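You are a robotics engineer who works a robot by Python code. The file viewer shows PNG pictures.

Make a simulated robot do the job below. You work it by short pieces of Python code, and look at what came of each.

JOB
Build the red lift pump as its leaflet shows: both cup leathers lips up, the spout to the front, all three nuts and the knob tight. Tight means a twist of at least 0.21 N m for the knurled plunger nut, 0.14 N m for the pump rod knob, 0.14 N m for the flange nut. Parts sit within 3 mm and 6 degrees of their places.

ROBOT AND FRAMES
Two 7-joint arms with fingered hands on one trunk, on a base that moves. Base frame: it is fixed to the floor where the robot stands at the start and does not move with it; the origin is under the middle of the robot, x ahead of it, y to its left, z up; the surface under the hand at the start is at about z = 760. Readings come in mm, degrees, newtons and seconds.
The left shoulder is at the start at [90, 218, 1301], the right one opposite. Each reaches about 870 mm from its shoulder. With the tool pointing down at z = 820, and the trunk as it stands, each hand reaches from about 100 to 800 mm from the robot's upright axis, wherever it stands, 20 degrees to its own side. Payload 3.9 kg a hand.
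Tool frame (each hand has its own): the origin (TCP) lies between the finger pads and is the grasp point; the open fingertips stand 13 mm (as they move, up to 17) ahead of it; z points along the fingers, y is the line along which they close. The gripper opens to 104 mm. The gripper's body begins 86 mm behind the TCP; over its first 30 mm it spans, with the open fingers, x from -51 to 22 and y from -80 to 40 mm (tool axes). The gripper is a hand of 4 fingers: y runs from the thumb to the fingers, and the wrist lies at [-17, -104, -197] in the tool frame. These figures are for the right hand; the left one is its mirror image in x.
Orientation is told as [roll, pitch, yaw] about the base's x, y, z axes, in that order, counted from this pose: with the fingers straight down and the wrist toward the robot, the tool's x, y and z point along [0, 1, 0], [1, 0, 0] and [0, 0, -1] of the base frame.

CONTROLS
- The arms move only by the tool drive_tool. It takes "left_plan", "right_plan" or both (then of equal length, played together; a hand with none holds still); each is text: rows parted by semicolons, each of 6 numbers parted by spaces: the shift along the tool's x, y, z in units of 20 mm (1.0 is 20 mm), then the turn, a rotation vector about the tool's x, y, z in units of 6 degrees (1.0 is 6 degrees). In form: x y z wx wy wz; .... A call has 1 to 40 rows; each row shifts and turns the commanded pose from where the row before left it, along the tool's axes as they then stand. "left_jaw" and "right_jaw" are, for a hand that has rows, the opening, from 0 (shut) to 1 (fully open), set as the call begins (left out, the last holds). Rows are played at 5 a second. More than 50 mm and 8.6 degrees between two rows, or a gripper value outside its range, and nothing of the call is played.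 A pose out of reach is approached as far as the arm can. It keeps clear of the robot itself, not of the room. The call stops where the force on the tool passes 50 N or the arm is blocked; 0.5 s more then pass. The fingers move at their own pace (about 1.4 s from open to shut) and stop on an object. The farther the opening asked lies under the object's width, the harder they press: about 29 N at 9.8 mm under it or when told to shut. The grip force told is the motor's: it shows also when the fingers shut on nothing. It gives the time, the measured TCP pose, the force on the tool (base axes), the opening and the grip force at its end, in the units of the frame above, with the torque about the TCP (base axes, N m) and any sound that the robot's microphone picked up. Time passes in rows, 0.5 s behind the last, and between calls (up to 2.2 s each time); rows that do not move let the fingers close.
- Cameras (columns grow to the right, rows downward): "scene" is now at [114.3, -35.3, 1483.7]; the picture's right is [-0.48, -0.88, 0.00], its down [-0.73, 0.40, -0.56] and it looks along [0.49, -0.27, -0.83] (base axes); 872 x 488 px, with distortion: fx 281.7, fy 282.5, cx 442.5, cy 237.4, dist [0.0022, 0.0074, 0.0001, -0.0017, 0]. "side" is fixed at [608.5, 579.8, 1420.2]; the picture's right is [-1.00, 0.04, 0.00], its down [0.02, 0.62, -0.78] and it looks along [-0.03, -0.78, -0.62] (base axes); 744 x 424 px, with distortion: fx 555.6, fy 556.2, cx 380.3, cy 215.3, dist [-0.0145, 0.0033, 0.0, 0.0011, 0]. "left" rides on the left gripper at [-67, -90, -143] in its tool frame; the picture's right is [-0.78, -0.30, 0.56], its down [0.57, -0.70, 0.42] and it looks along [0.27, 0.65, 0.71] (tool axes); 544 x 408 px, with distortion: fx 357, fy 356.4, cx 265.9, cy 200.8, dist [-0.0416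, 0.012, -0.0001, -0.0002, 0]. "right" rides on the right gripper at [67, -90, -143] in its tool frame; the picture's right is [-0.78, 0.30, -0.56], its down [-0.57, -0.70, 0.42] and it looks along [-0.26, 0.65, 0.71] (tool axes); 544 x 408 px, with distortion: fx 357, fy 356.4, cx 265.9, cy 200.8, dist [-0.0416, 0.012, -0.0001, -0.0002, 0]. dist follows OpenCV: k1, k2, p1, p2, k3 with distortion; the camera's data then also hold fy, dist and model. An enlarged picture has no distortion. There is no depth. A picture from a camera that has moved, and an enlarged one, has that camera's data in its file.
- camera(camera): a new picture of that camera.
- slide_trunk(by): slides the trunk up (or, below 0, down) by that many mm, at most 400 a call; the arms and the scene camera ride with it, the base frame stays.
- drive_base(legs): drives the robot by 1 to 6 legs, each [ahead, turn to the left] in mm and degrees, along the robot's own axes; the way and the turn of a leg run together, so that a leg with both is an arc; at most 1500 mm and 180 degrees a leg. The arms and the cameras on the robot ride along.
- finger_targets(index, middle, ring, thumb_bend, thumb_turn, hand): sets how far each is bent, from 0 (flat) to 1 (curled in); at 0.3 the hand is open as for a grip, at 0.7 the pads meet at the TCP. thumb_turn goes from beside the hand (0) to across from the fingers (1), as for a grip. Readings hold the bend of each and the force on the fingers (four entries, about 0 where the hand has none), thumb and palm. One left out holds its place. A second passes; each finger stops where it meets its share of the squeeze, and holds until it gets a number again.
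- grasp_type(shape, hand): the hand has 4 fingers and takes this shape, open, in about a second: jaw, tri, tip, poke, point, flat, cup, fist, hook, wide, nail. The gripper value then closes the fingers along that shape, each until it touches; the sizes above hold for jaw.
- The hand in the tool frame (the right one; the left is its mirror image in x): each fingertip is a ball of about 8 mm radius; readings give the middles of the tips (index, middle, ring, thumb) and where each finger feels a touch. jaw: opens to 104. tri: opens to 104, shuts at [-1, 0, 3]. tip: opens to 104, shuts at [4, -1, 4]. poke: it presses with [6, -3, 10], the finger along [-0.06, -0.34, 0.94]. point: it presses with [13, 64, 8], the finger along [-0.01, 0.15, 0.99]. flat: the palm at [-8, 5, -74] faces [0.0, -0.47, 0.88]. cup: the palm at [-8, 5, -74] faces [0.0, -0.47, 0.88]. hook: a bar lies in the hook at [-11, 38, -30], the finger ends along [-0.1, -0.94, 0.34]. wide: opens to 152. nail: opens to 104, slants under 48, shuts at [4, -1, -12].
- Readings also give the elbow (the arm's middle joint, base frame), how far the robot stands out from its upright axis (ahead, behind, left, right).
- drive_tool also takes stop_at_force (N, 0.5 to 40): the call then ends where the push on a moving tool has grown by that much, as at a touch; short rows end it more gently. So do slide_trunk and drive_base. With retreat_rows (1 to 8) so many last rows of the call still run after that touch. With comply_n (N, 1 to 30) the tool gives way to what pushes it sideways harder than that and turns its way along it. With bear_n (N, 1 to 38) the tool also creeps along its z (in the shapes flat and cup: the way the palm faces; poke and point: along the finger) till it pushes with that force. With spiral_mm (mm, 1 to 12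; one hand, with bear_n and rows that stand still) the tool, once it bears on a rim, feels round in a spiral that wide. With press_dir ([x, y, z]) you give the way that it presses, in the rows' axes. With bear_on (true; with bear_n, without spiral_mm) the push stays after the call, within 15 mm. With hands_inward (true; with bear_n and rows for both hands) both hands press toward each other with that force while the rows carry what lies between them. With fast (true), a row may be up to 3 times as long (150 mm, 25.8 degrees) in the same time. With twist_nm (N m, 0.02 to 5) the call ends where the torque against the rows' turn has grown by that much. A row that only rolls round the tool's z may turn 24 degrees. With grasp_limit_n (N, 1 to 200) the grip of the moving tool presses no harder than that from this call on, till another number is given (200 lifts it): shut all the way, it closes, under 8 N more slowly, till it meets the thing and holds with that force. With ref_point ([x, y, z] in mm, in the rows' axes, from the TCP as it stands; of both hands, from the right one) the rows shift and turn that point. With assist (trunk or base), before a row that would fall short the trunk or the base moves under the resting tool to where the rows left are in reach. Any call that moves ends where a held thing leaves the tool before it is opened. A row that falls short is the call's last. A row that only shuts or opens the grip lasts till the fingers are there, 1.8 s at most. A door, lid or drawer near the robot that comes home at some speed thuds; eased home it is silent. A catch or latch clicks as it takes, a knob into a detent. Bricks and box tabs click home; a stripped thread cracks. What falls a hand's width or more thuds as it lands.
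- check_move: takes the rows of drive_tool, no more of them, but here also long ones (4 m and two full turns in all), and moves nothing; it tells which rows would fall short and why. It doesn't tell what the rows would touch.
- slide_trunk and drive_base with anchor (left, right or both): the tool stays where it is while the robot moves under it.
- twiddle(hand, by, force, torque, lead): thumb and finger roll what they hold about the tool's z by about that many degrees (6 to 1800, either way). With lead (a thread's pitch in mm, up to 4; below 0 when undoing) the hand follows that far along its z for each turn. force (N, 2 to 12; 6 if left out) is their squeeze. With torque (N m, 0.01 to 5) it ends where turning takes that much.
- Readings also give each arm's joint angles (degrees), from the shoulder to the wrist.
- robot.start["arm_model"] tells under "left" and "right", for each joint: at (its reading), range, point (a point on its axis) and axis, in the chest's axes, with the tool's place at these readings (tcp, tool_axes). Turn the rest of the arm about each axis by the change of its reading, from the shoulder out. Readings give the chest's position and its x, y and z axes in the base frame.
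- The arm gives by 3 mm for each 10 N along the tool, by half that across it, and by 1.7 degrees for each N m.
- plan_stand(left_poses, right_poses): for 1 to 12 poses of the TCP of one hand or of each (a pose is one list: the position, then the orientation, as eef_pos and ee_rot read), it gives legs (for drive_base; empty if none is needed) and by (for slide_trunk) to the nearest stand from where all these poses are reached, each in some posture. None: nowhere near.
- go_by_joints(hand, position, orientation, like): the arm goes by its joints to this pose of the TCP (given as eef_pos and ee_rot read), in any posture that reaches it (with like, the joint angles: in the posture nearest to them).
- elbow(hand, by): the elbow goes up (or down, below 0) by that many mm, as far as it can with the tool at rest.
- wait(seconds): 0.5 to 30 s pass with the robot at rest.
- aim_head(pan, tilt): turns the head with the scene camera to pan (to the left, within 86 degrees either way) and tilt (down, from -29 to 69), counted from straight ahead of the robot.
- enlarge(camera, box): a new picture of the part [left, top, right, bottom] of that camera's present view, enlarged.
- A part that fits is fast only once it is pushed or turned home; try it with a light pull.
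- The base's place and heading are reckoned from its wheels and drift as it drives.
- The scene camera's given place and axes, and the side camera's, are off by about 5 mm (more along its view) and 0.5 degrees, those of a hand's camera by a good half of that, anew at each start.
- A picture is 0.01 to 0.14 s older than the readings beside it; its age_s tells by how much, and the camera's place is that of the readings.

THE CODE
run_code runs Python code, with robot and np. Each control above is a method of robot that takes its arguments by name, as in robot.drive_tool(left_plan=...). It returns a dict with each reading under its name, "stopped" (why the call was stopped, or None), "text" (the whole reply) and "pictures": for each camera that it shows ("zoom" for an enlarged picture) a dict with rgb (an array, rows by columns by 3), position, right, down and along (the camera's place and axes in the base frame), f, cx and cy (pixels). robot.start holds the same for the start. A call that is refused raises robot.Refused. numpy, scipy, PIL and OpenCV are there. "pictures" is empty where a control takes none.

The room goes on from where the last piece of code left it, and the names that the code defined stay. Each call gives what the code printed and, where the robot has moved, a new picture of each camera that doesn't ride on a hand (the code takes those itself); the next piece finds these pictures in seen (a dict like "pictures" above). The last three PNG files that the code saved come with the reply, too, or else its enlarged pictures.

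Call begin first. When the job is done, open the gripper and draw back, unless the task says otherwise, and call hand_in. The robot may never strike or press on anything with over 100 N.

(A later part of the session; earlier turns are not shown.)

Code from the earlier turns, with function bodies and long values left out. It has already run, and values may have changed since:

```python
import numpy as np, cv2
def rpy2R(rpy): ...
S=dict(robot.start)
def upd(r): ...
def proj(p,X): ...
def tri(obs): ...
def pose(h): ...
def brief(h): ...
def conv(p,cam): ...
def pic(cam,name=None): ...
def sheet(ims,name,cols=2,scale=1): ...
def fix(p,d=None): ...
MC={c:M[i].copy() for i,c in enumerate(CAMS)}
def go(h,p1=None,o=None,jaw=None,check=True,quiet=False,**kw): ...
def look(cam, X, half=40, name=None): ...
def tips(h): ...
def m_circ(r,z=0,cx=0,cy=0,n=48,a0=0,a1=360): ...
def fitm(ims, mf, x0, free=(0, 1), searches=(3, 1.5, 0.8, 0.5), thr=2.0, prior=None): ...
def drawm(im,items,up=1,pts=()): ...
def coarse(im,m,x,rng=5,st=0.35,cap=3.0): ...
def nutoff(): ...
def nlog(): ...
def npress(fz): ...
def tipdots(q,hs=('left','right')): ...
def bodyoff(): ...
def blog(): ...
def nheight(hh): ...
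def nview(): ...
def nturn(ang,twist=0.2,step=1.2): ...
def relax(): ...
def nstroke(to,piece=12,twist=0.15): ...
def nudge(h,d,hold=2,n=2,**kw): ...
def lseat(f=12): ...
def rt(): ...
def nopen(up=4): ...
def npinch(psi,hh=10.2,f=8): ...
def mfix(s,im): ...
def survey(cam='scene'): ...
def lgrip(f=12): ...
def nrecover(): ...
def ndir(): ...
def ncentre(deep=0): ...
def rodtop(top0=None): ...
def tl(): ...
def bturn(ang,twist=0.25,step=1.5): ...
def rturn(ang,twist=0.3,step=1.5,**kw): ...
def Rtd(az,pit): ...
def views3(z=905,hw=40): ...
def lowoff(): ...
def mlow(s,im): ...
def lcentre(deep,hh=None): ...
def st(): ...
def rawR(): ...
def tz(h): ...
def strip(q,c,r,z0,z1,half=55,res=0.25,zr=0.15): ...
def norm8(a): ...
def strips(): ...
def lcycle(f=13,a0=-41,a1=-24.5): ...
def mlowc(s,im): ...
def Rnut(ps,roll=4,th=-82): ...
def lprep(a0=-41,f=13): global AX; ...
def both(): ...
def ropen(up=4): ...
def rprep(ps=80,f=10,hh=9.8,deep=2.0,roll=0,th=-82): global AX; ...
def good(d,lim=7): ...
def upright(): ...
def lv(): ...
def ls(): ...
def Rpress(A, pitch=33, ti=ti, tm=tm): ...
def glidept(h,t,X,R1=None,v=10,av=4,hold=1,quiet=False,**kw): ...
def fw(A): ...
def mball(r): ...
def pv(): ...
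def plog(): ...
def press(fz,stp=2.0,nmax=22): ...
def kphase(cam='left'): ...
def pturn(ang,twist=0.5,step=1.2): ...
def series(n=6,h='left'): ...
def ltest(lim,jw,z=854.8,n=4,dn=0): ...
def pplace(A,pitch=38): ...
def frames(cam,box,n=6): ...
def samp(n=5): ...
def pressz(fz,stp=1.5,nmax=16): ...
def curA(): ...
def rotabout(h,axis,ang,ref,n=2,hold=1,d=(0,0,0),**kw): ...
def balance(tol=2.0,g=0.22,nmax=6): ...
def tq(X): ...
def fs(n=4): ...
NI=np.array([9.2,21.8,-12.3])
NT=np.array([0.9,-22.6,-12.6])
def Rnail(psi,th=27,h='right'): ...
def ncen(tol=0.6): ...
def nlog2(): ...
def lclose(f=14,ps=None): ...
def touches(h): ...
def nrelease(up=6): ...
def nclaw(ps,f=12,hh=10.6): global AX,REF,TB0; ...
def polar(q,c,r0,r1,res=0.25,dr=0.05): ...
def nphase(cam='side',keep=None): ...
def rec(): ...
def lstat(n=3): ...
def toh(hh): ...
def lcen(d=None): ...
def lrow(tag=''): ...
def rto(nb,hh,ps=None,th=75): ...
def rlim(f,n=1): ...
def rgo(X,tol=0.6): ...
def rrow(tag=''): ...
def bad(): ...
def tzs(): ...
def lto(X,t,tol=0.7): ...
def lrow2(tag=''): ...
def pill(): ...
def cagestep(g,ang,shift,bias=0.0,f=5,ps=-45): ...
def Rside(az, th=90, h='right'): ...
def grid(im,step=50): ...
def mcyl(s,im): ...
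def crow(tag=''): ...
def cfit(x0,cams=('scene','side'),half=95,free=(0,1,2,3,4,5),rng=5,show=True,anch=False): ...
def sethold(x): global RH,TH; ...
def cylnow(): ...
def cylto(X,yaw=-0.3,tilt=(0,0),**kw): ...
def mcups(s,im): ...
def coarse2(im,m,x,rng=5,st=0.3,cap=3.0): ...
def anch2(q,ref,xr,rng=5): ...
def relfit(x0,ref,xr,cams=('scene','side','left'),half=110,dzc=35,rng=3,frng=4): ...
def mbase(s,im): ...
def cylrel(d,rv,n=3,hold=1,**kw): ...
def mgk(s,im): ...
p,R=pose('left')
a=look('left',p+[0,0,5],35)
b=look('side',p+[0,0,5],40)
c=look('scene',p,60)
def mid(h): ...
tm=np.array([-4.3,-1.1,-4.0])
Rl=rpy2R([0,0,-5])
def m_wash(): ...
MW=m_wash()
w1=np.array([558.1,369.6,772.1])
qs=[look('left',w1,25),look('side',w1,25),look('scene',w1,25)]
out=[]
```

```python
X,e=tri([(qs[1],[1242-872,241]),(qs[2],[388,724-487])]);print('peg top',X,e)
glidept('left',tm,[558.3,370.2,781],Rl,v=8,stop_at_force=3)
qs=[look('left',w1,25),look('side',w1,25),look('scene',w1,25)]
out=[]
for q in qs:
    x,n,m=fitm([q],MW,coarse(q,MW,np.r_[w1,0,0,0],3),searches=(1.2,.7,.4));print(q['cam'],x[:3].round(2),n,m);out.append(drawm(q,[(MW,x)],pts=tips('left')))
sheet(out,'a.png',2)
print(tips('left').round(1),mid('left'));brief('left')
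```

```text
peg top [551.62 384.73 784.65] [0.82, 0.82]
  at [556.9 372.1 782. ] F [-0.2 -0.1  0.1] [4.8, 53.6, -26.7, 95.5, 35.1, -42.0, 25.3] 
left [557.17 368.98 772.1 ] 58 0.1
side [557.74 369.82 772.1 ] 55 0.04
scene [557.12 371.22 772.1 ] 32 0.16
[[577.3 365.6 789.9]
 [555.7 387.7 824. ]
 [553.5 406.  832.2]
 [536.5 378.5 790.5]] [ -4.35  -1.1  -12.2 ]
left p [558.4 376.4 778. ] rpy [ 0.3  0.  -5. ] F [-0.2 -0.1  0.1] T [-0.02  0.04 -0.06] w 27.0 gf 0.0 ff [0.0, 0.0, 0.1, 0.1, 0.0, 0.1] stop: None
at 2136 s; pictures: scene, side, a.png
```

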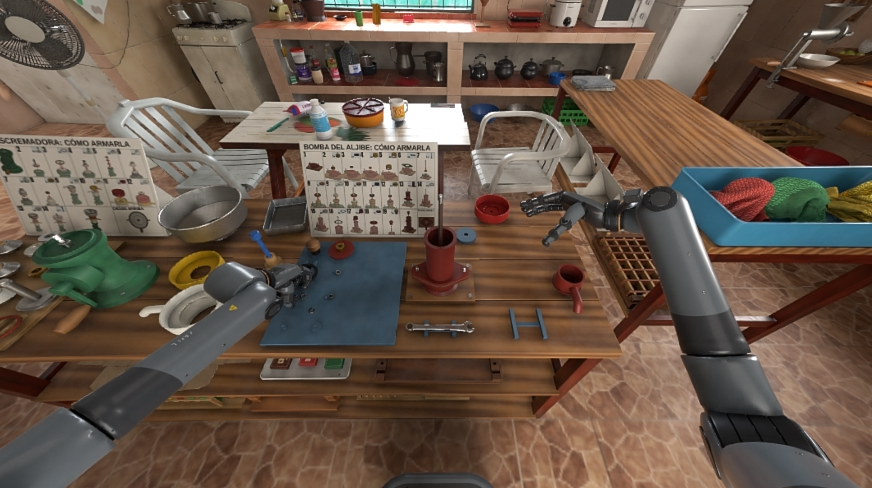

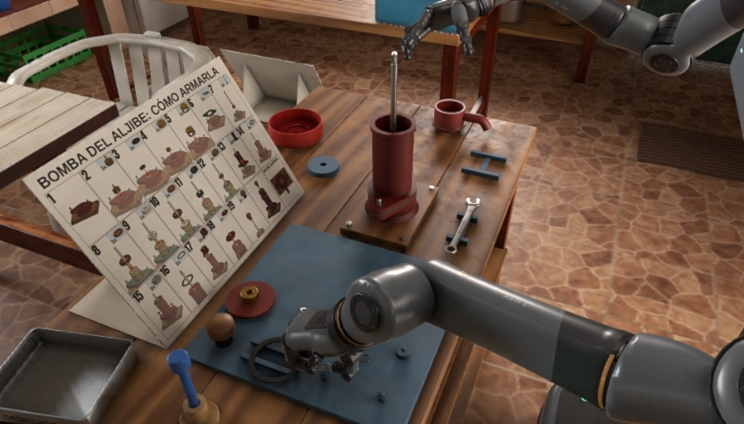

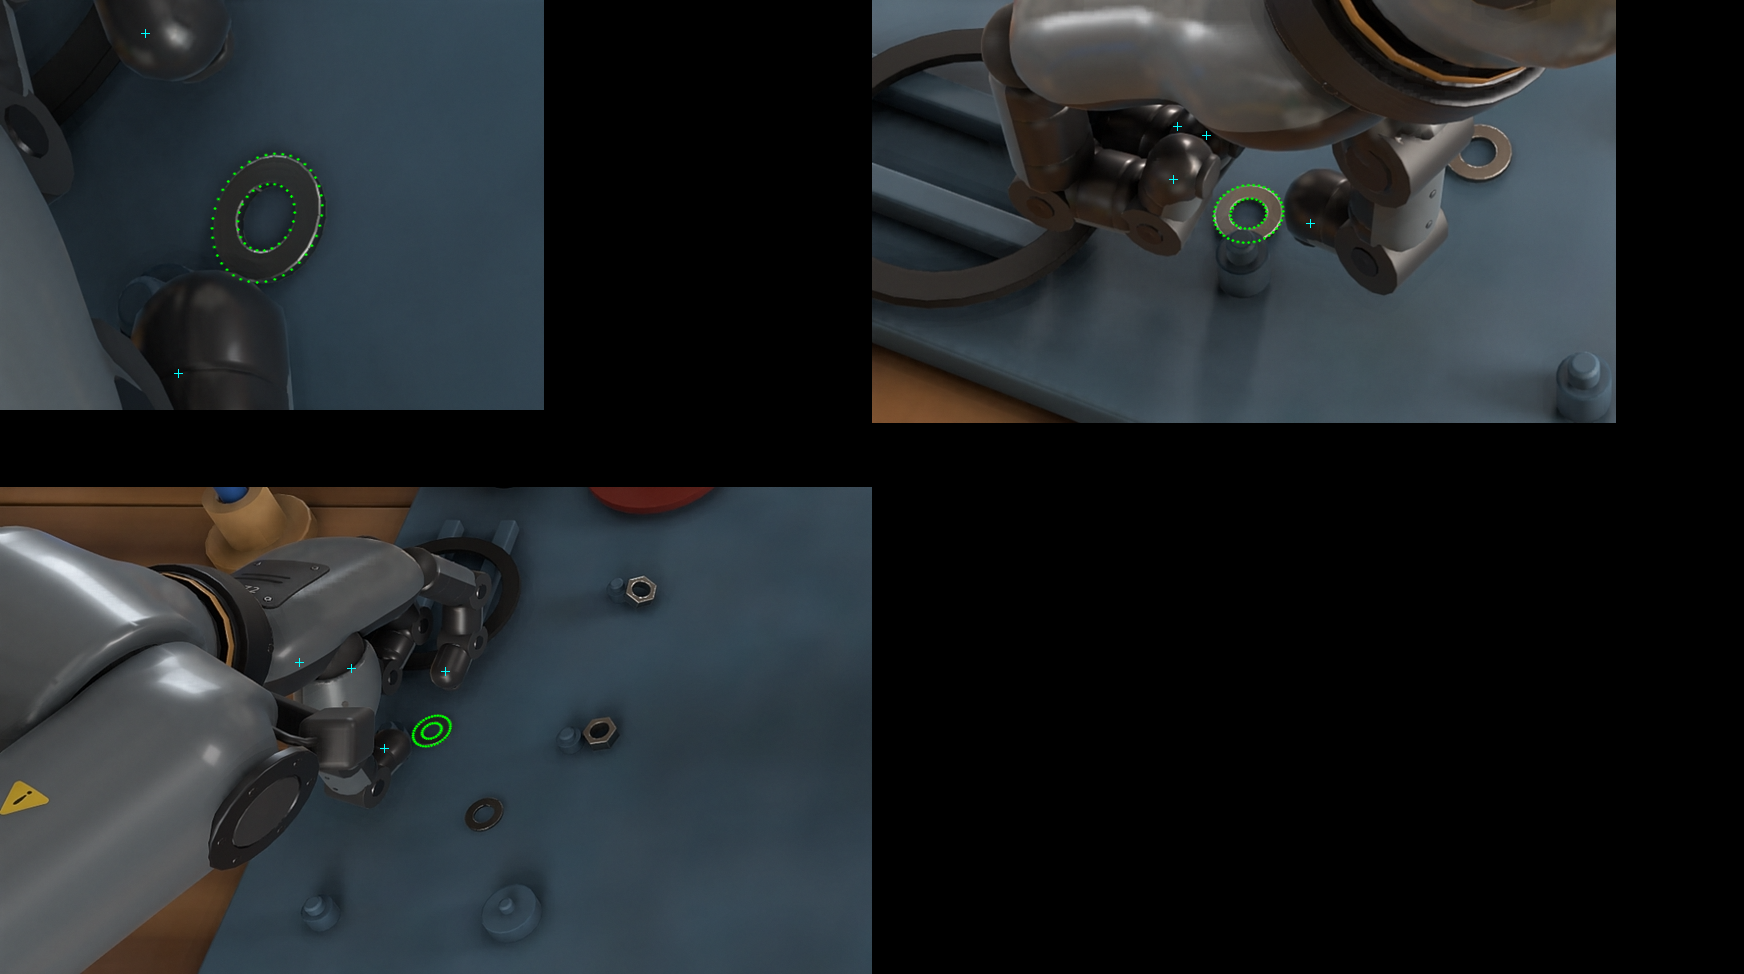

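```python
print(MC)
T=tips('left');p,R=pose('left')
qs=[look('left',(T[0]+T[3])/2,40),look('side',(T[0]+T[3])/2,25),look('scene',(T[0]+T[3])/2,25),]
sheet([tipdots(q,['left']) if True else q['rgb'] for q in qs],'a.png',2)
```

```text
{'left': array([ 4.26, -1.17, -1.14, -0.04, -0.07, -0.26]), 'right': array([-0.95, -0.95,  0.65,  0.11, -0.03, -0.41]), 'scene': array([ 2.75,  2.44,  5.41, -0.03, -0.52,  0.14]), 'side': array([ 9.29,  5.02, -4.83,  0.06,  0.28,  0.35])}
at 2136 s; pictures: a.png
```

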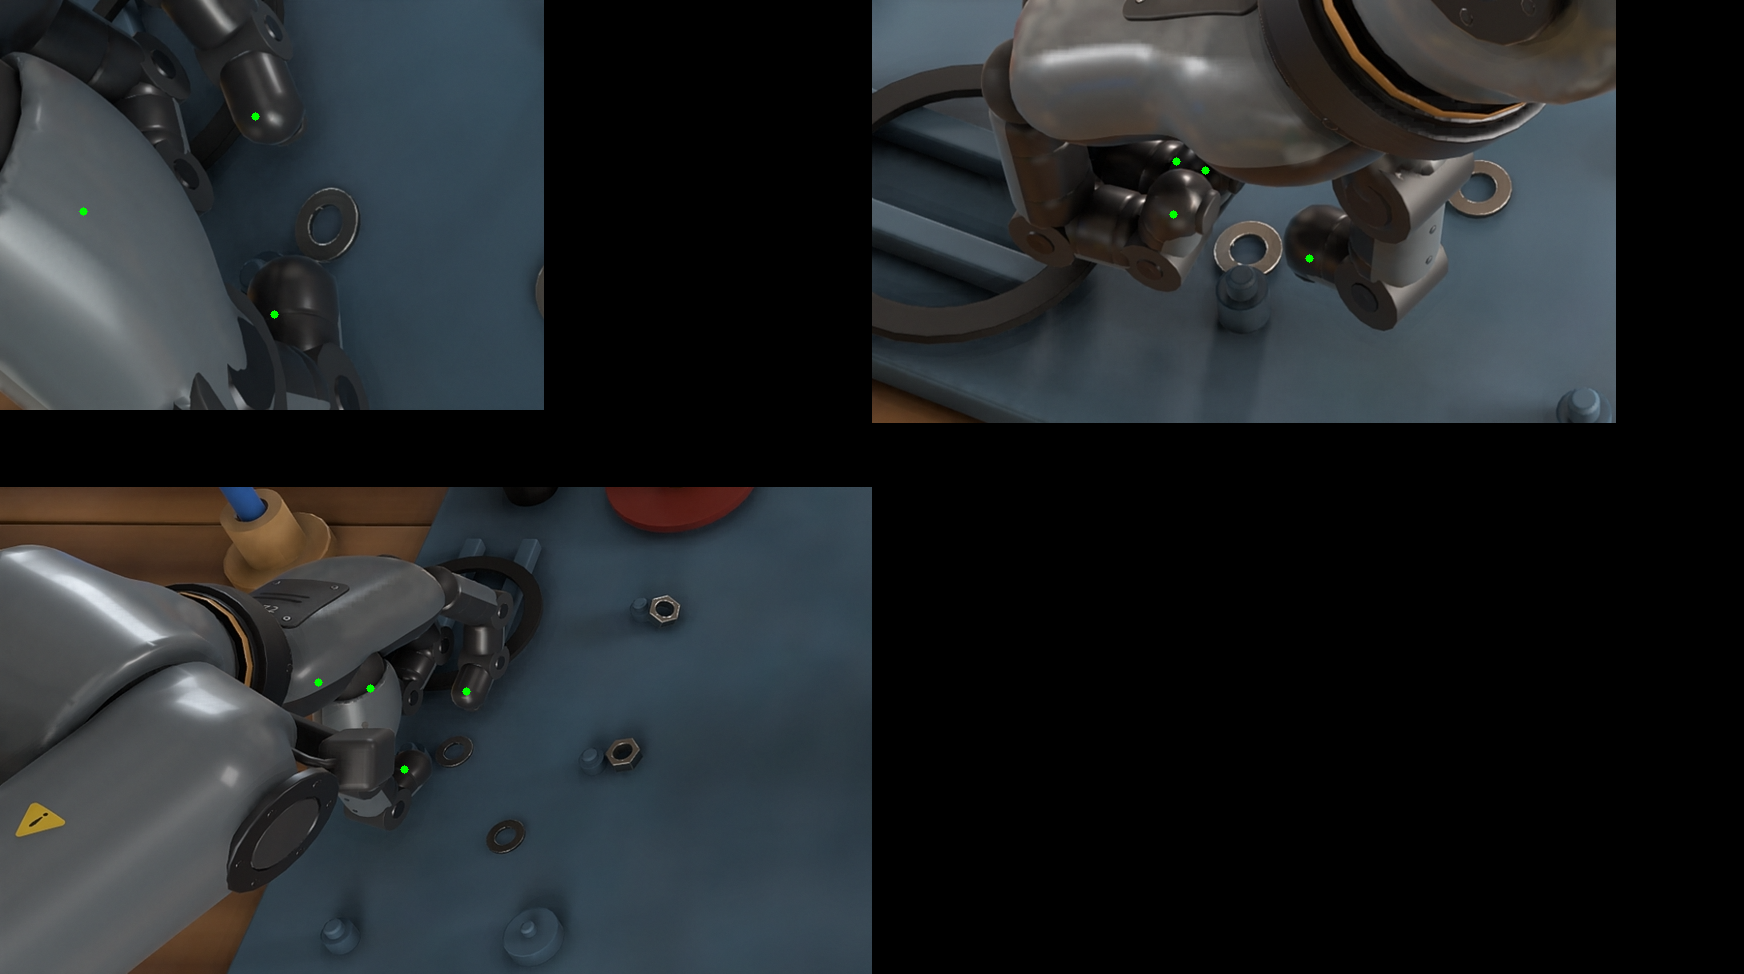

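```python
Xt,e=tri([(qs[0],[294,298]),(qs[1],[1317-872,237]),(qs[2],[412,764-487])]);print('thumb',Xt,e,R.T@(Xt-p))
Xi,e=tri([(qs[0],[274,115]),(qs[2],[469,693-487])]);print('index',Xi,e,R.T@(Xi-p))
Xr,e=tri([(qs[1],[1176-872,201]),(qs[0],[274,115])]);
print(S['left_fingertips'],S['left_finger bends'] if 'left_finger bends' in S else [k for k in S if k.startswith('left')])
r=robot.camera(camera='left')['pictures']['left'];q0=conv(r,'left')
for t in tips('left'):print(proj(q0,t),proj(fix(q0),t))
print(proj(fix(q0),Xt),proj(fix(q0),Xi))
```

```text
thumb [536.73 373.85 792.58] [1.41, 0.09, 1.36] [ -4.31 -21.37 -14.61]
index [574.82 362.31 790.9 ] [1.3, 1.3] [-12.5   17.58 -12.96]
[[-9.0, 19.8, -11.9], [11.3, -3.7, -45.9], [29.4, -7.5, -54.0], [0.3, -22.0, -12.5]] ['left_eef_pos', 'left_ee_rot', 'left_contact_force', 'left_torque', 'left_gripper_width', 'left_finger_force', 'left_shape', 'left_bend', 'left_finger forces', 'left_fingertips', 'left_joint angles', 'left_elbow', "left joints allow a turn about the tool's z of", 'left_mean force', 'left hand out of reach, approached as far as the arm can', 'left_touch']
[253.54 224.83] [244.97 227.29]
[183.48 263.22] [173.77 266.18]
[138.72 288.05] [129.31 291.04]
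[262.49 306.89] [252.94 309.06]
[257.82 301.58] [250.15 225.93]
at 2136 s; pictures: none, as the robot has not moved
```

```python
upd(robot.grasp_type(shape='nail',hand='right'))
go('right',jaw=0.255,check=False,hold=5,grasp_limit_n=5)
print(S['right_fingertips'])
T=tips('right');a=look('right',(T[0]+T[3])/2,40)
T=tips('left');b=look('left',(T[0]+T[3])/2,40)
T=tips('right');c=look('scene',(T[0]+T[3])/2,25);d=look('side',(T[0]+T[3])/2,25)
sheet([tipdots(a,['right']),tipdots(b,['left']),tipdots(c,['right']),tipdots(d,['right'])],'a.png',2)
```

```text
right p [ 600.6 -218.1 1008.8] rpy [60.1 -0.1  9.8] F [-0.1  0.2  0.2] T [ 0.01 -0.01 -0.02] w 26.4 gf 0.1 ff [0.0, 0.0, 0.0, 0.0, 0.0, 0.1] stop: None
[[8.0, 20.6, -12.1], [-10.9, -2.8, -45.5], [-29.5, -6.5, -54.4], [0.2, -22.5, -12.9]]
at 2140 s; pictures: scene, side, a.png
```

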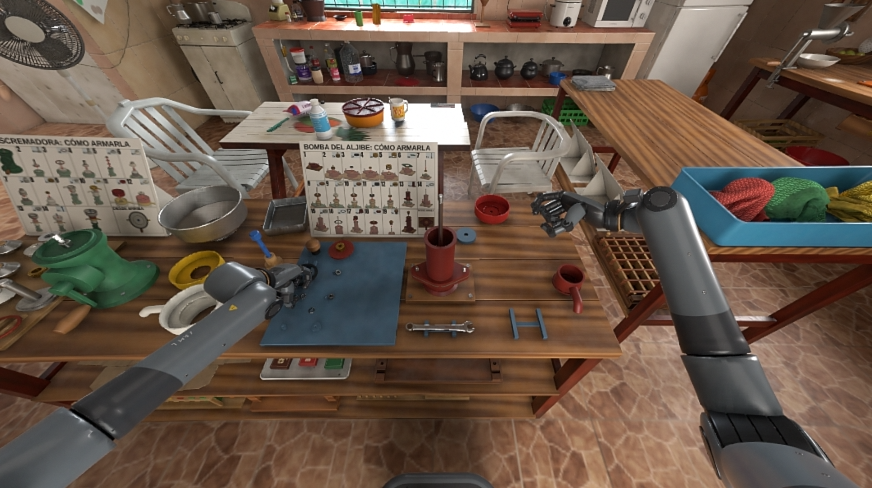

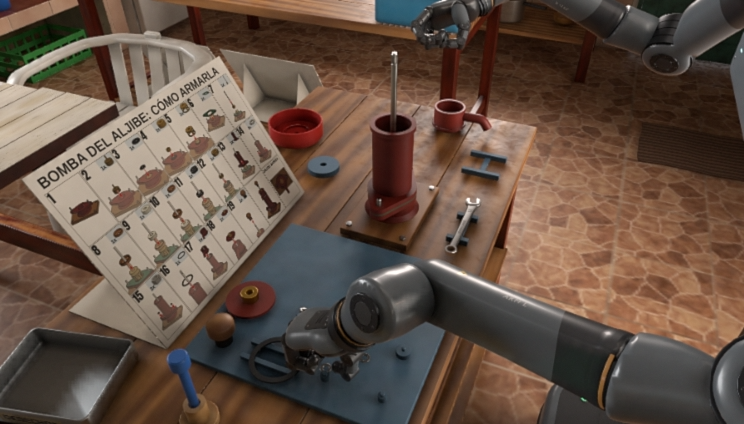

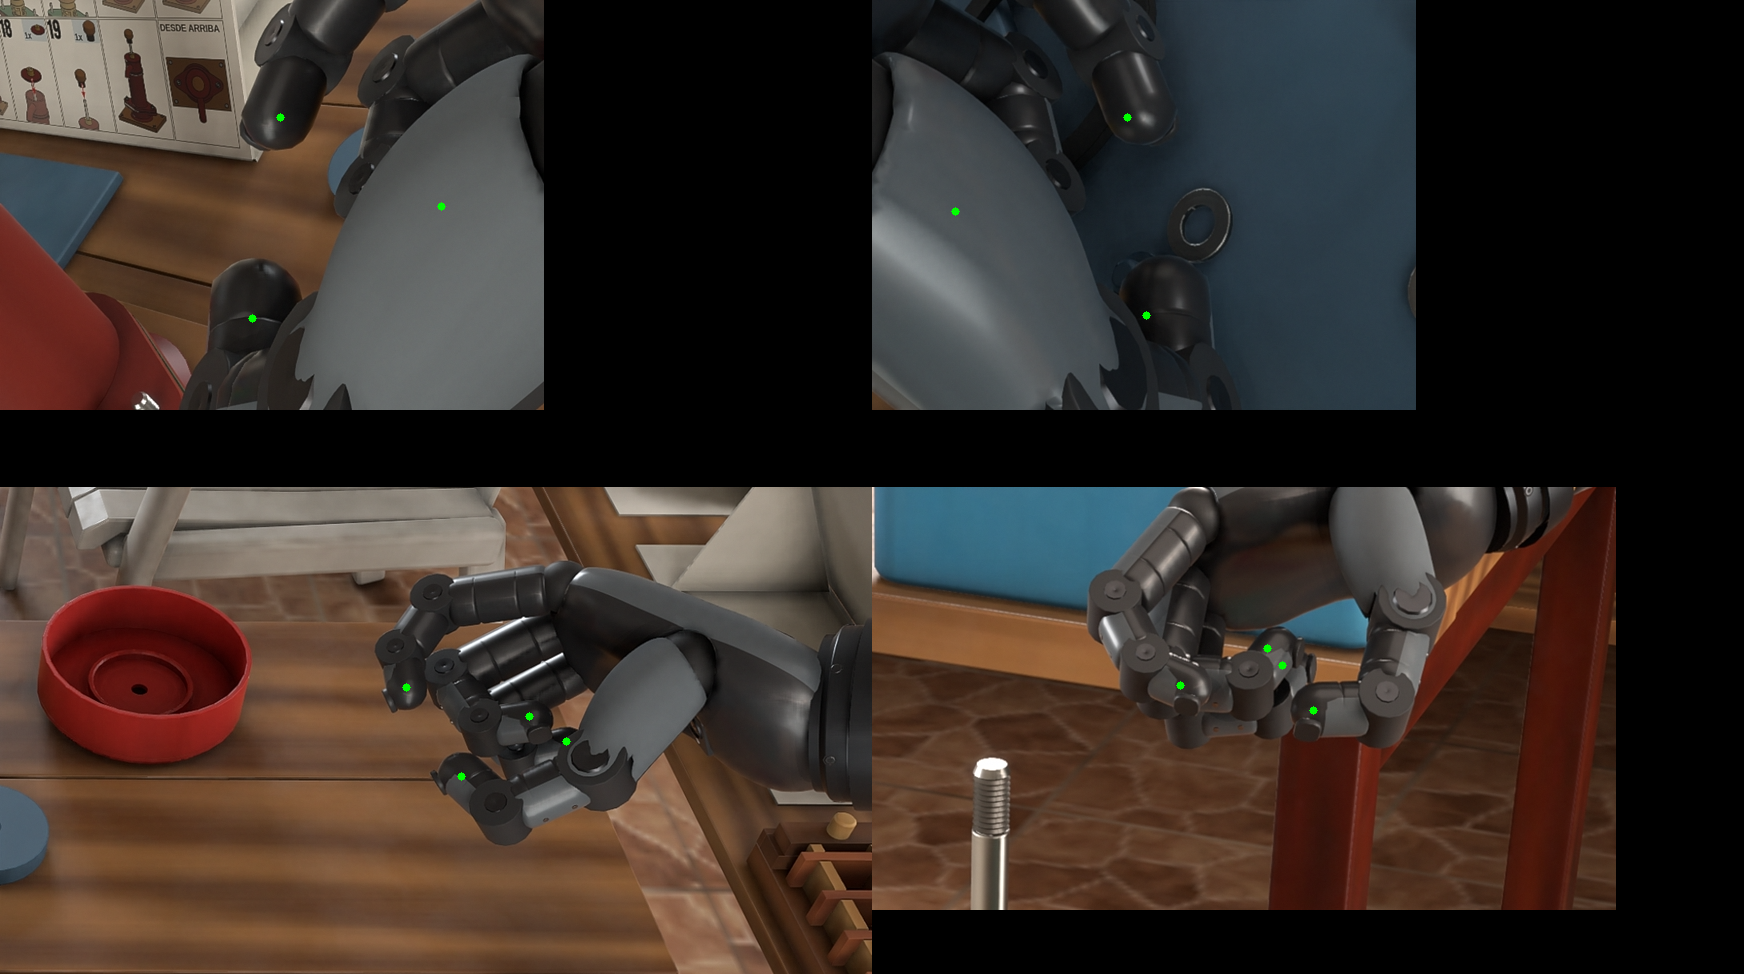

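```python
CR={'left':np.array([-0.78,-0.30,0.56]),'right':np.array([-0.78,0.30,-0.56])};CA={'left':np.array([0.27,0.65,0.71]),'right':np.array([-0.26,0.65,0.71])}
def thand(h,X,tzv=None):
    # tool place (relative to the real fingers) of a point that the hand's own camera saw at X
    p,R=pose(h);t=R.T@(np.array(X)-p)-(4.1*CR[h] if h=='left' else 0)
    if tzv is not None:
        c=np.array([-67 if h=='left' else 67,-90,-143.]);d=t-c;t=c+d*(tzv-c[2])/d[2]
    return t
def fitw(cam,X,rng=3,half=22):
    q=look(cam,X,half);x,n,m=fitm([q],MW,coarse(q,MW,np.r_[X,0,0,0],rng),searches=(1.2,.7,.4));return x[:3],n,m,drawm(q,[(MW,x)]),q
tmL=np.array([-3.5-3.7,-1.1-2.0,-4.0])
Rl=rpy2R([0,0,3])
go('left',jaw=0.225,check=False,hold=3)
glidept('left',tmL,[557.6,369.6,777],Rl,v=5,av=2,stop_at_force=2)
out=[]
for c in ['left','side','scene']:
    x,n,m,im,q=fitw(c,w1);print(c,x.round(1),n,m,thand('left',x).round(1));out.append(im)
sheet(out,'a.png',2);print(S['left_fingertips']);brief('left')
```

```text
left p [558.4 376.4 778. ] rpy [ 0.3  0.  -5. ] F [-0.3 -0.   0.2] T [-0.03  0.01 -0.01] w 23.7 gf 0.0 ff [0.0, 0.0, 0.0, 0.1, 0.0, 0.0] stop: None
  at [557.9 368.  777.7] F [ 0.3  0.3 -0.2] [4.3, 49.8, -25.6, 94.6, 26.9, -45.0, 34.9] 
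left [557.6 370.1 772.1] 56 0.09 [-1.9 -2.1 -0.7]
side [557.7 369.8 772.1] 46 0.05 [-2.2 -1.9 -0.7]
scene [557.8 370.6 772.1] 46 0.09 [-1.4 -1.9 -0.7]
[[-9.2, 19.5, -12.4], [11.3, -3.7, -45.9], [29.4, -7.5, -54.0], [-1.4, -21.5, -14.0]]
left p [560.6 375.4 773.7] rpy [-0.2 -0.1  3.1] F [ 0.3  0.3 -0.2] T [ 0.   -0.03 -0.03] w 24.4 gf 0.0 ff [0.4, 0.0, 0.0, 0.0, 0.0, 0.0] stop: None
at 2143 s; pictures: scene, side, a.png
```

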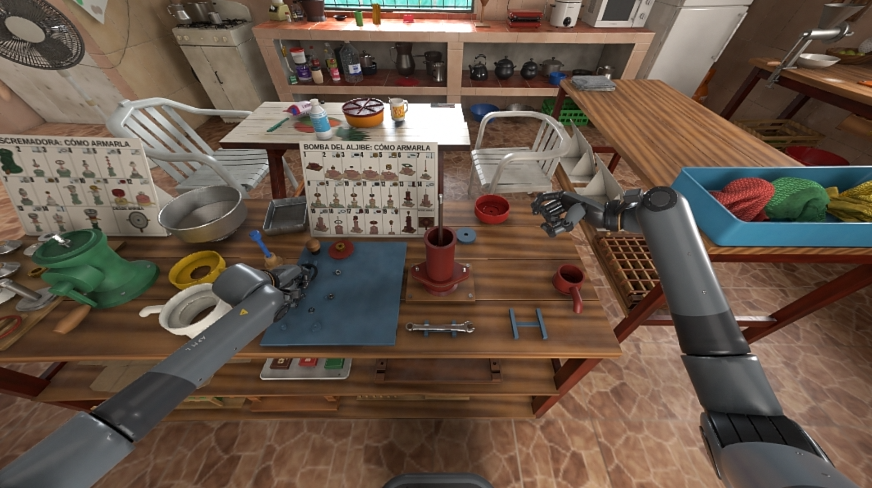

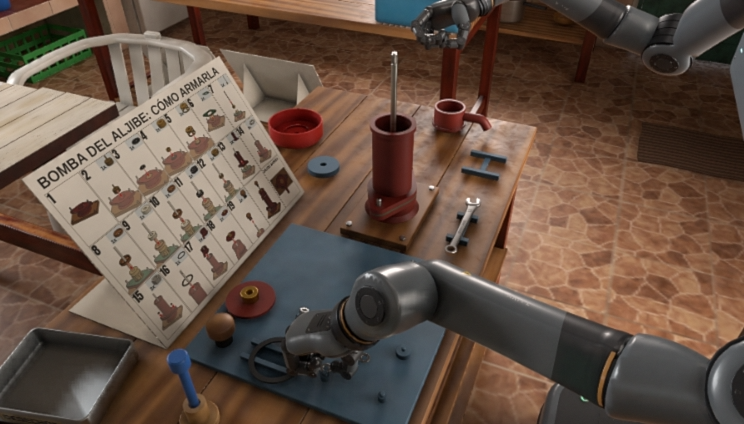

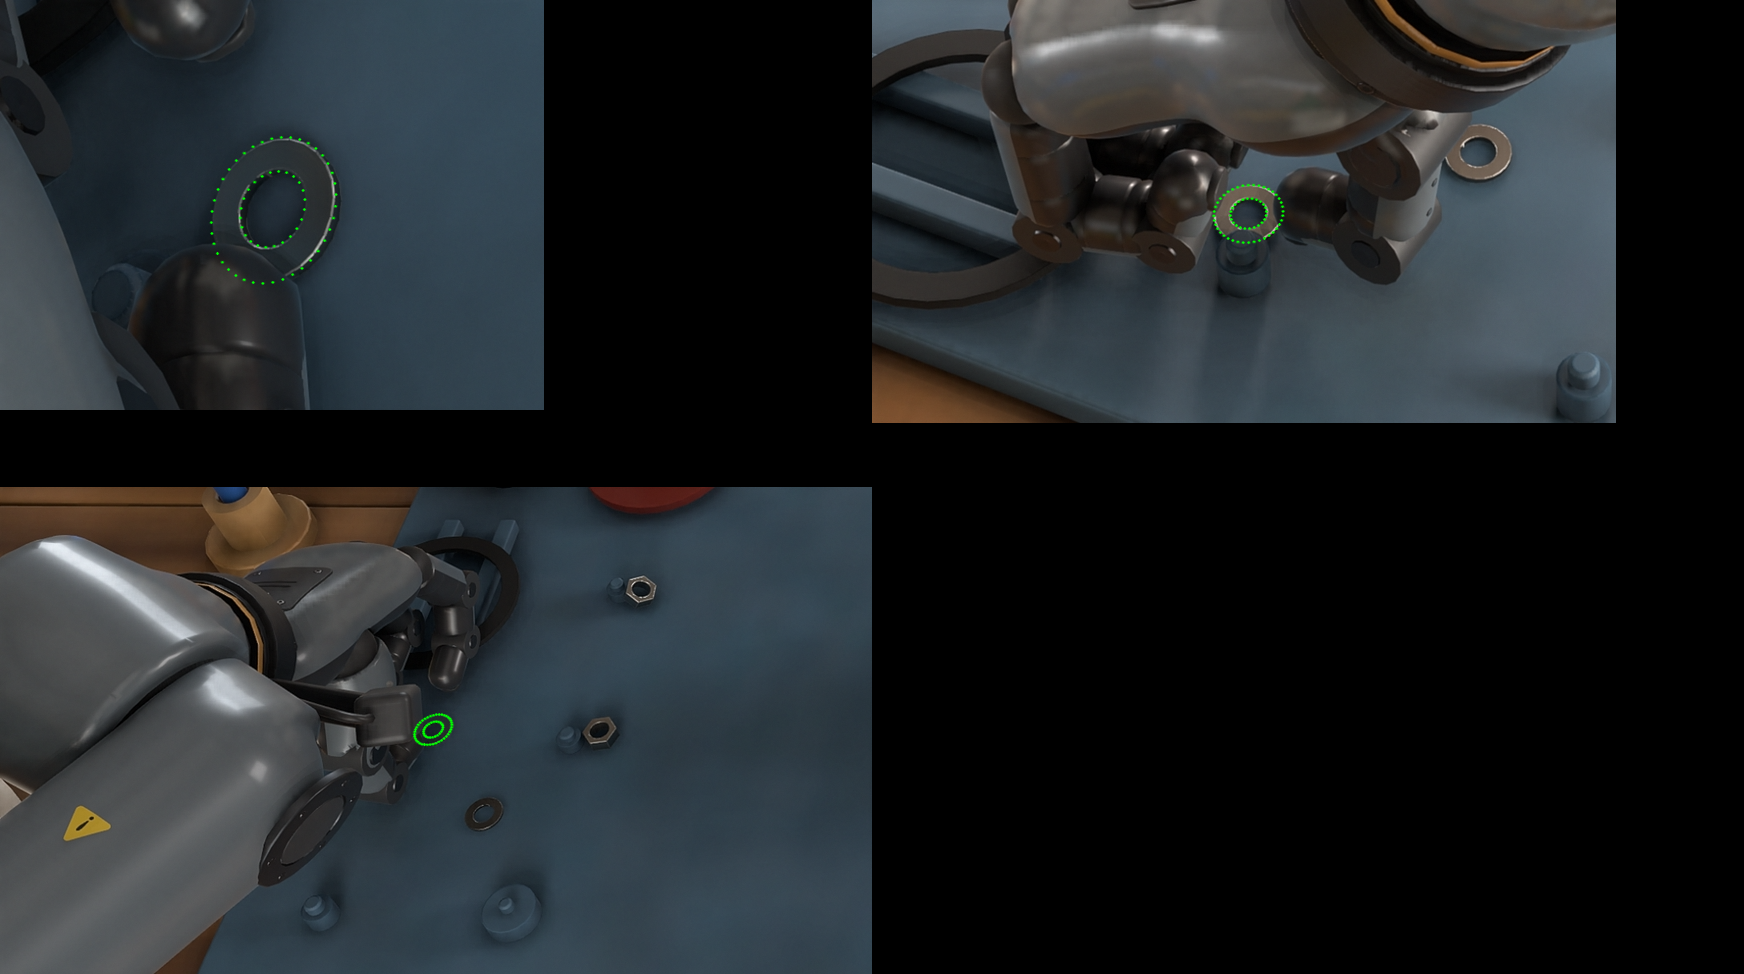

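```python
upd(robot.wait(seconds=0.5));print(S['text'])
a=look('left',[585,368,780],25);b=look('scene',[585,368,780],10);c=look('side',[625,388,780],45)
sheet([a['rgb'],b['rgb'],drawm(c,[(np.vstack([m_circ(39.5),m_circ(30.3)]),[624.7,388.2,780])])],'a.png',2)
```

```text
clock: 2143.5
left_eef_pos: [664.9, 114.9, 773.7]
left_ee_rot: [-0.3, -0.1, -21.0]
left_contact_force: [0.2, 0.3, -0.2]
left_mean force: [-0.28, 0.35, 0.45]
left_torque: [0.01, -0.02, 0.01]
left_gripper_width: 24.4
left_finger_force: 0.0
left_shape: nail
left_bend: [0.72, 0.93, 0.95, 0.5, 1.0]
left_finger forces: [0.4, 0.0, 0.0, 0.0, 0.0, 0.0]
left_fingertips: [[-9.2, 19.5, -12.4], [11.3, -3.7, -45.9], [29.4, -7.5, -54.0], [-1.4, -21.5, -14.0]]
left_touch: [[-10.2, 33.6, -7.0], -, -, -]
left_joint angles: [4.3, 49.8, -25.6, 94.5, 26.9, -45.0, 34.9]
left_elbow: [286.0, 351.8, 1041.5]
right_eef_pos: [460.0, -443.5, 1008.8]
right_ee_rot: [60.1, -0.1, -14.2]
right_contact_force: [0.3, 0.7, -0.5]
right_mean force: [0.19, -0.2, -0.28]
right_torque: [0.05, 0.02, -0.03]
right_gripper_width: 26.4
right_finger_force: 0.0
right_shape: nail
right_bend: [0.71, 0.93, 0.95, 0.5, 1.0]
right_finger forces: [0.0, 0.0, 0.0, 0.0, 0.1, 0.1]
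right_fingertips: [[8.0, 20.6, -12.1], [-10.9, -2.8, -45.5], [-29.5, -6.5, -54.4], [0.2, -22.5, -12.9]]
right_joint angles: [16.8, 34.8, 5.2, 96.3, 87.5, -70.9, 19.2]
right_elbow: [11.9, -425.3, 1020.7]
trunk travel left (down, up): [-688.0, 252.0]
robot x, y, heading: [0.1, 2.2, -24.0]
stands out: [667.0, 242.0, 513.0, 465.0]
chest position: [0.4, 0.2, 1235.1]
chest axes: [[0.9139, -0.4059, -0.0001], [0.4059, 0.9139, 0.0], [0.0001, 0.0, 1.0]]
head pan, tilt: [-0.1, 46.1]
stops so far: 4, the hardest at 91 N
at 2144 s; pictures: scene, side, a.png
```

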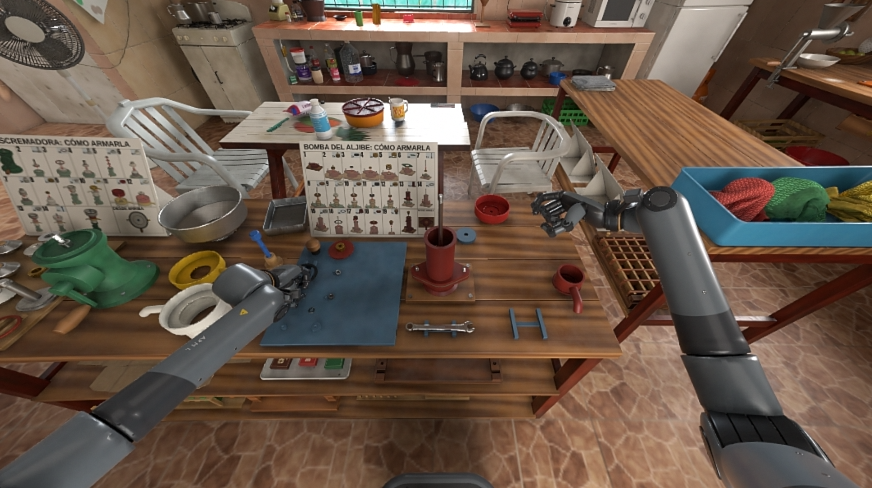

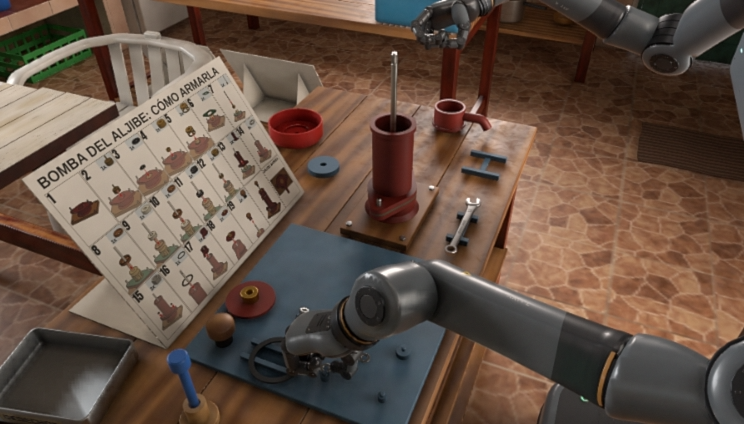

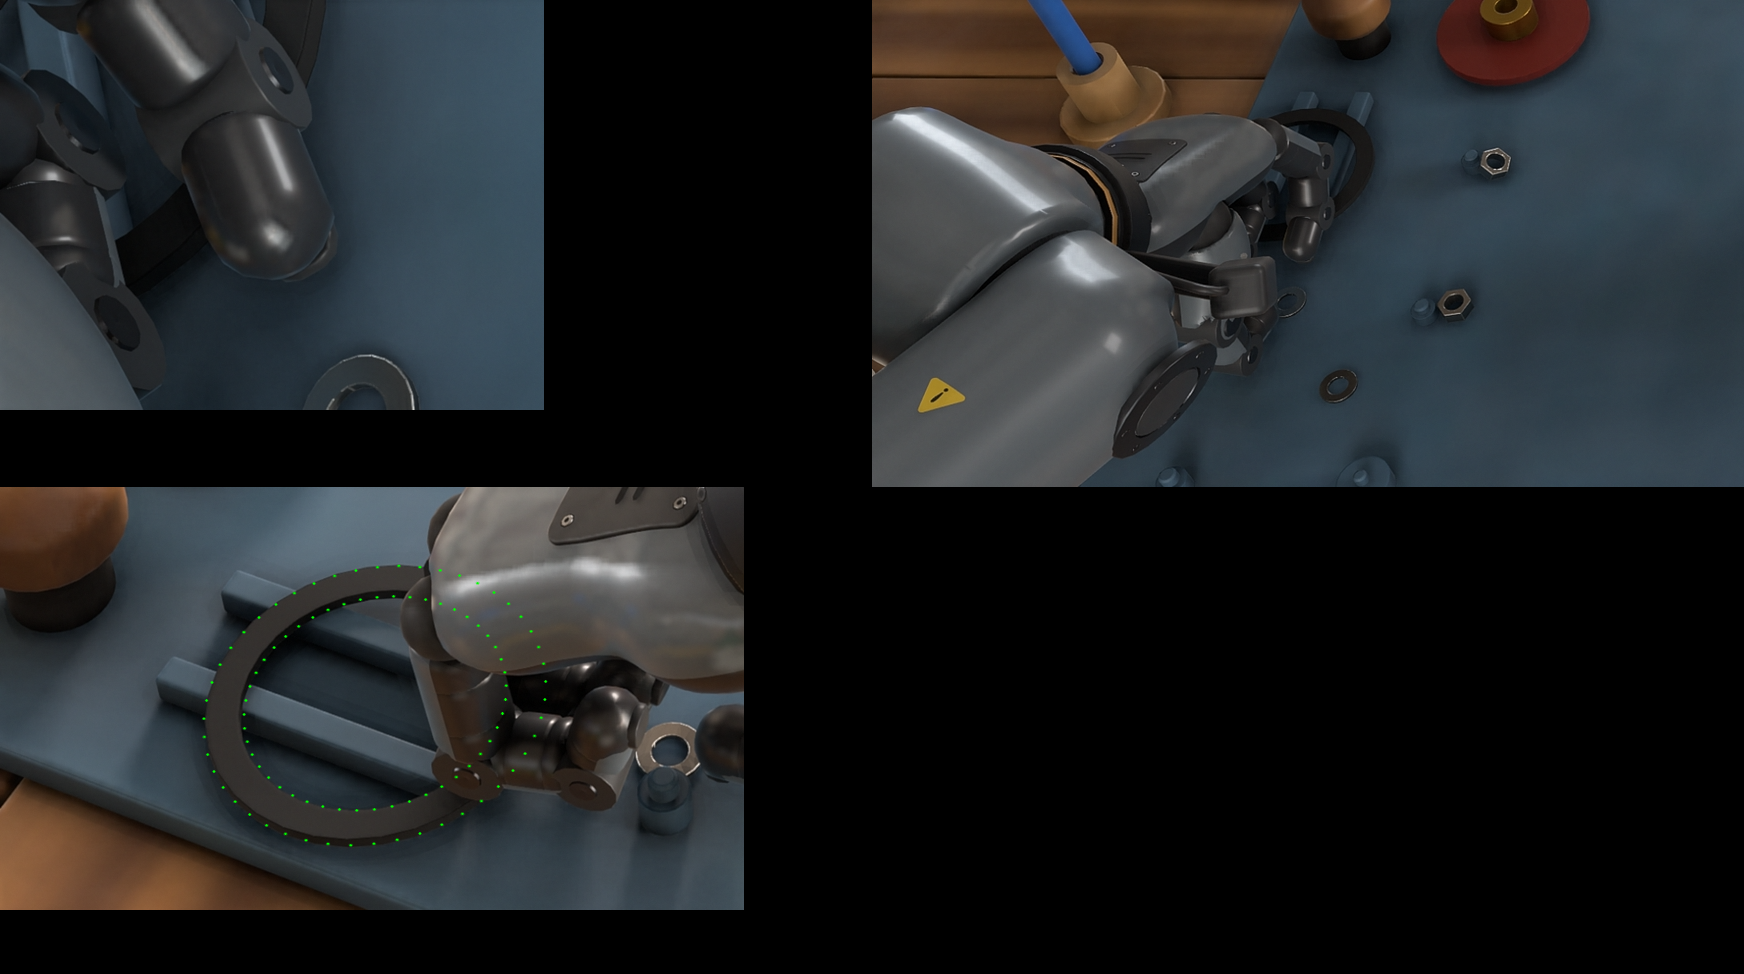

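```python
nudge('left',[-2,0,12],hold=0)
nudge('left',[0,0,45],hold=1,n=3)
upd(robot.grasp_type(shape='poke',hand='left'))
print(S['left_fingertips'],S['left_bend'])
T=tips('left');print(T.round(1))
a=look('left',T[0],45);b=look('side',T[0],50);c=look('scene',T[0],40)
sheet([tipdots(q,['left']) for q in (a,b,c)],'a.png',2);brief('left')
```

```text
[[-6.6, -6.8, 0.8], [11.2, -3.0, -43.3], [30.2, -7.7, -48.5], [-18.4, 1.8, -32.9]] [0.73, 0.91, 0.91, 1.0, 0.85]
[[551.4 368.3 828.7]
 [554.1 386.5 872.7]
 [548.4 405.2 877.8]
 [560.5 357.1 862.5]]
left p [557.8 375.2 829.5] rpy [-0.3 -0.1  3. ] F [-0.6  0.4  0.2] T [0.01 0.01 0.03] w 0.0 gf 0.1 ff [0.0, 0.0, 0.1, 0.0, 0.0, 0.1] stop: None
at 2147 s; pictures: scene, side, a.png
```

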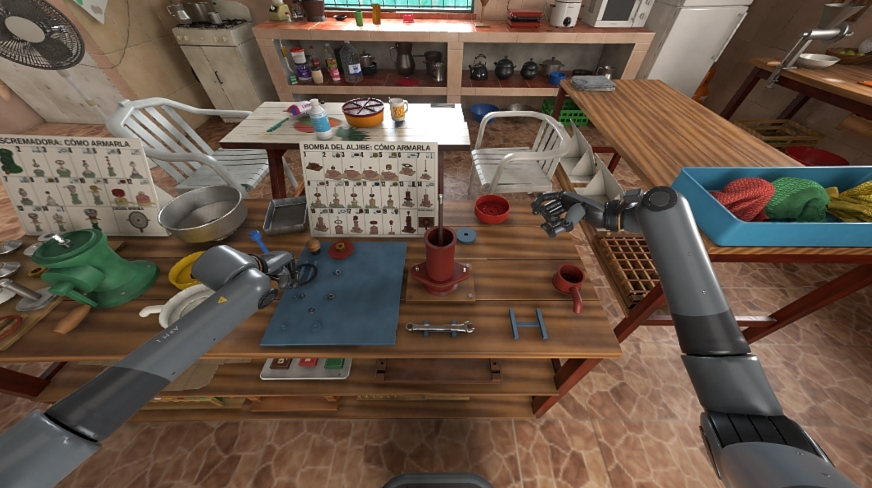

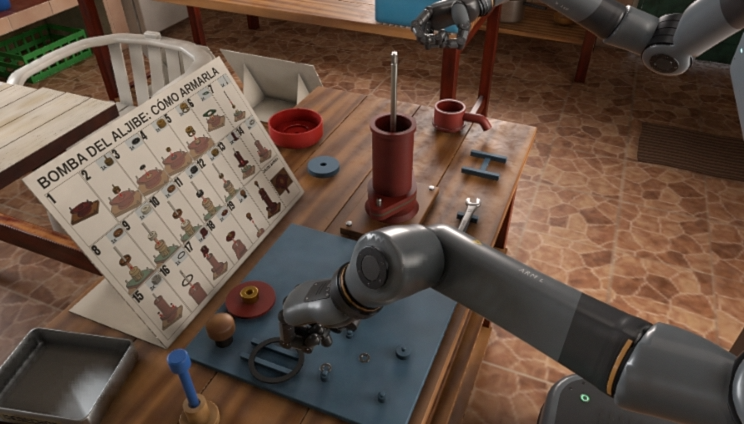

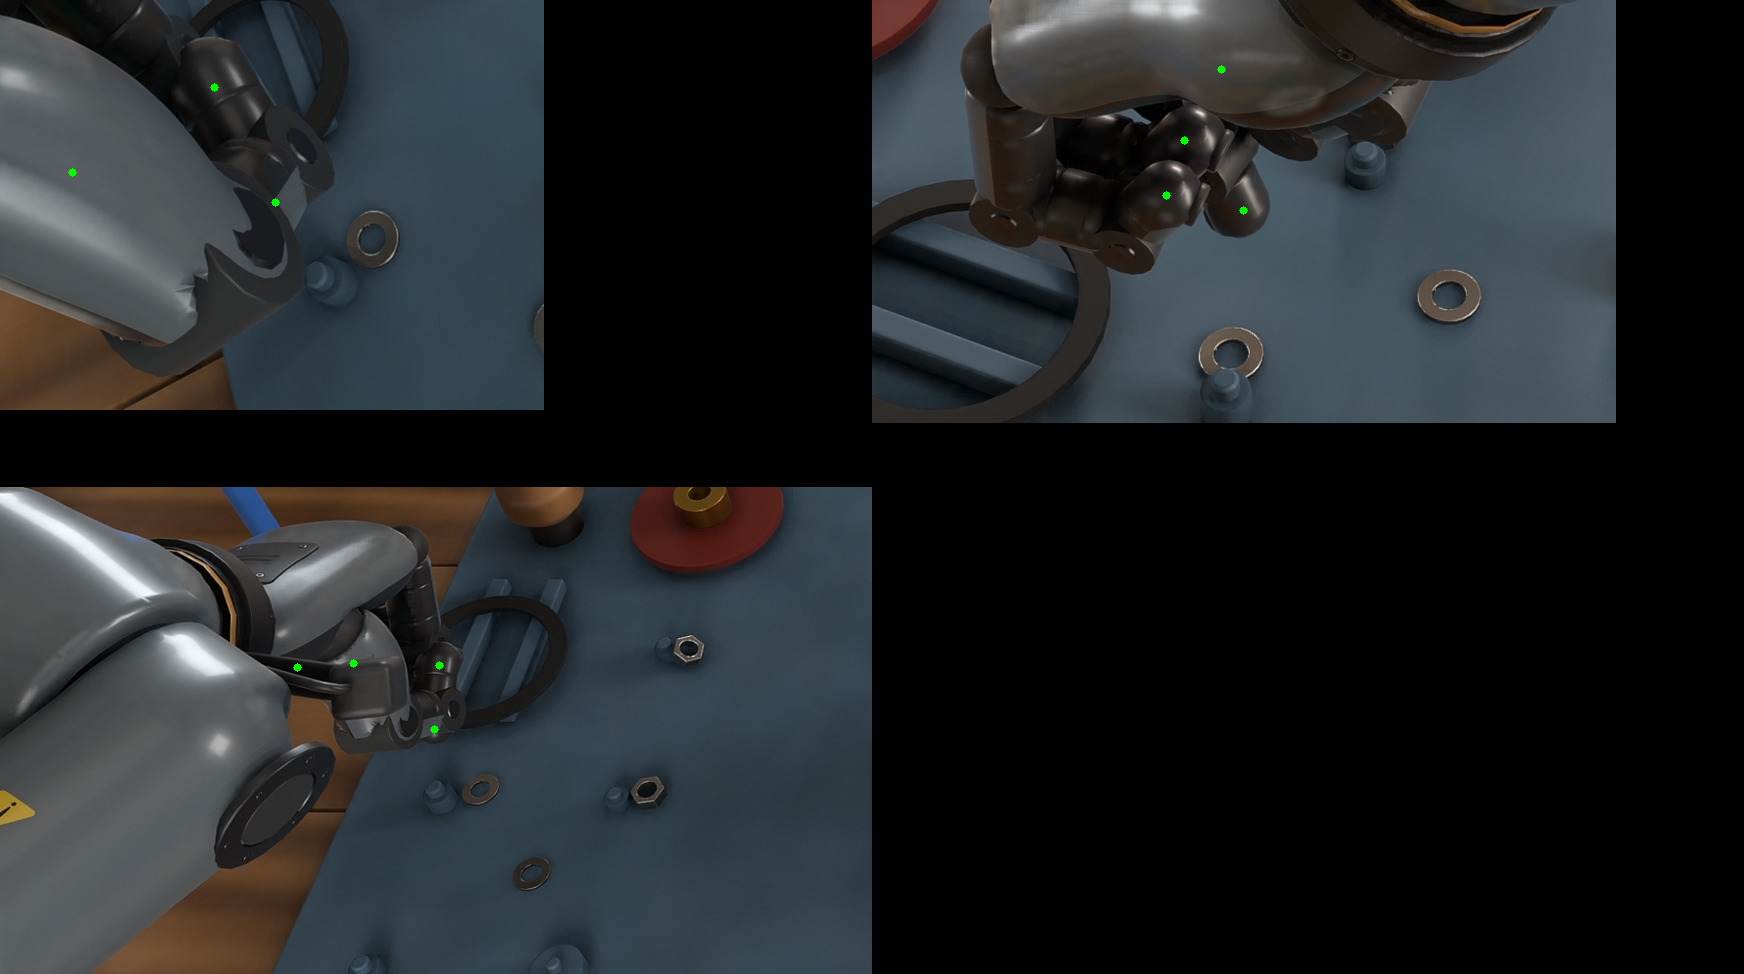

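```python
tk=np.array([-6.6-3.5,-6.8-1.0,9.0])
glidept('left',tk,[557.0,369.0,781],rpy2R([0,0,0]),v=12,av=2,stop_at_force=2)
T=tips('left')
b=look('side',w1,25);c=look('scene',w1,20);a=look('left',w1,30)
sheet([tipdots(q,['left']) for q in (a,b,c)],'a.png',2);brief('left');print(T[0])
```

```text
at [557.  368.4 780.3] F [ 0.5 -0.6 -0.3] [5.1, 52.3, -25.0, 96.0, 31.5, -45.8, 30.9] 
left p [564.8 378.5 789.3] rpy [0.1 0.2 0.3] F [ 0.5 -0.6 -0.3] T [0.   0.02 0.  ] w 0.0 gf 0.1 ff [0.1, 0.0, 0.0, 0.1, 0.0, 0.0] stop: None
[553.8  372.48 790.43]
at 2149 s; pictures: scene, side, a.png
```

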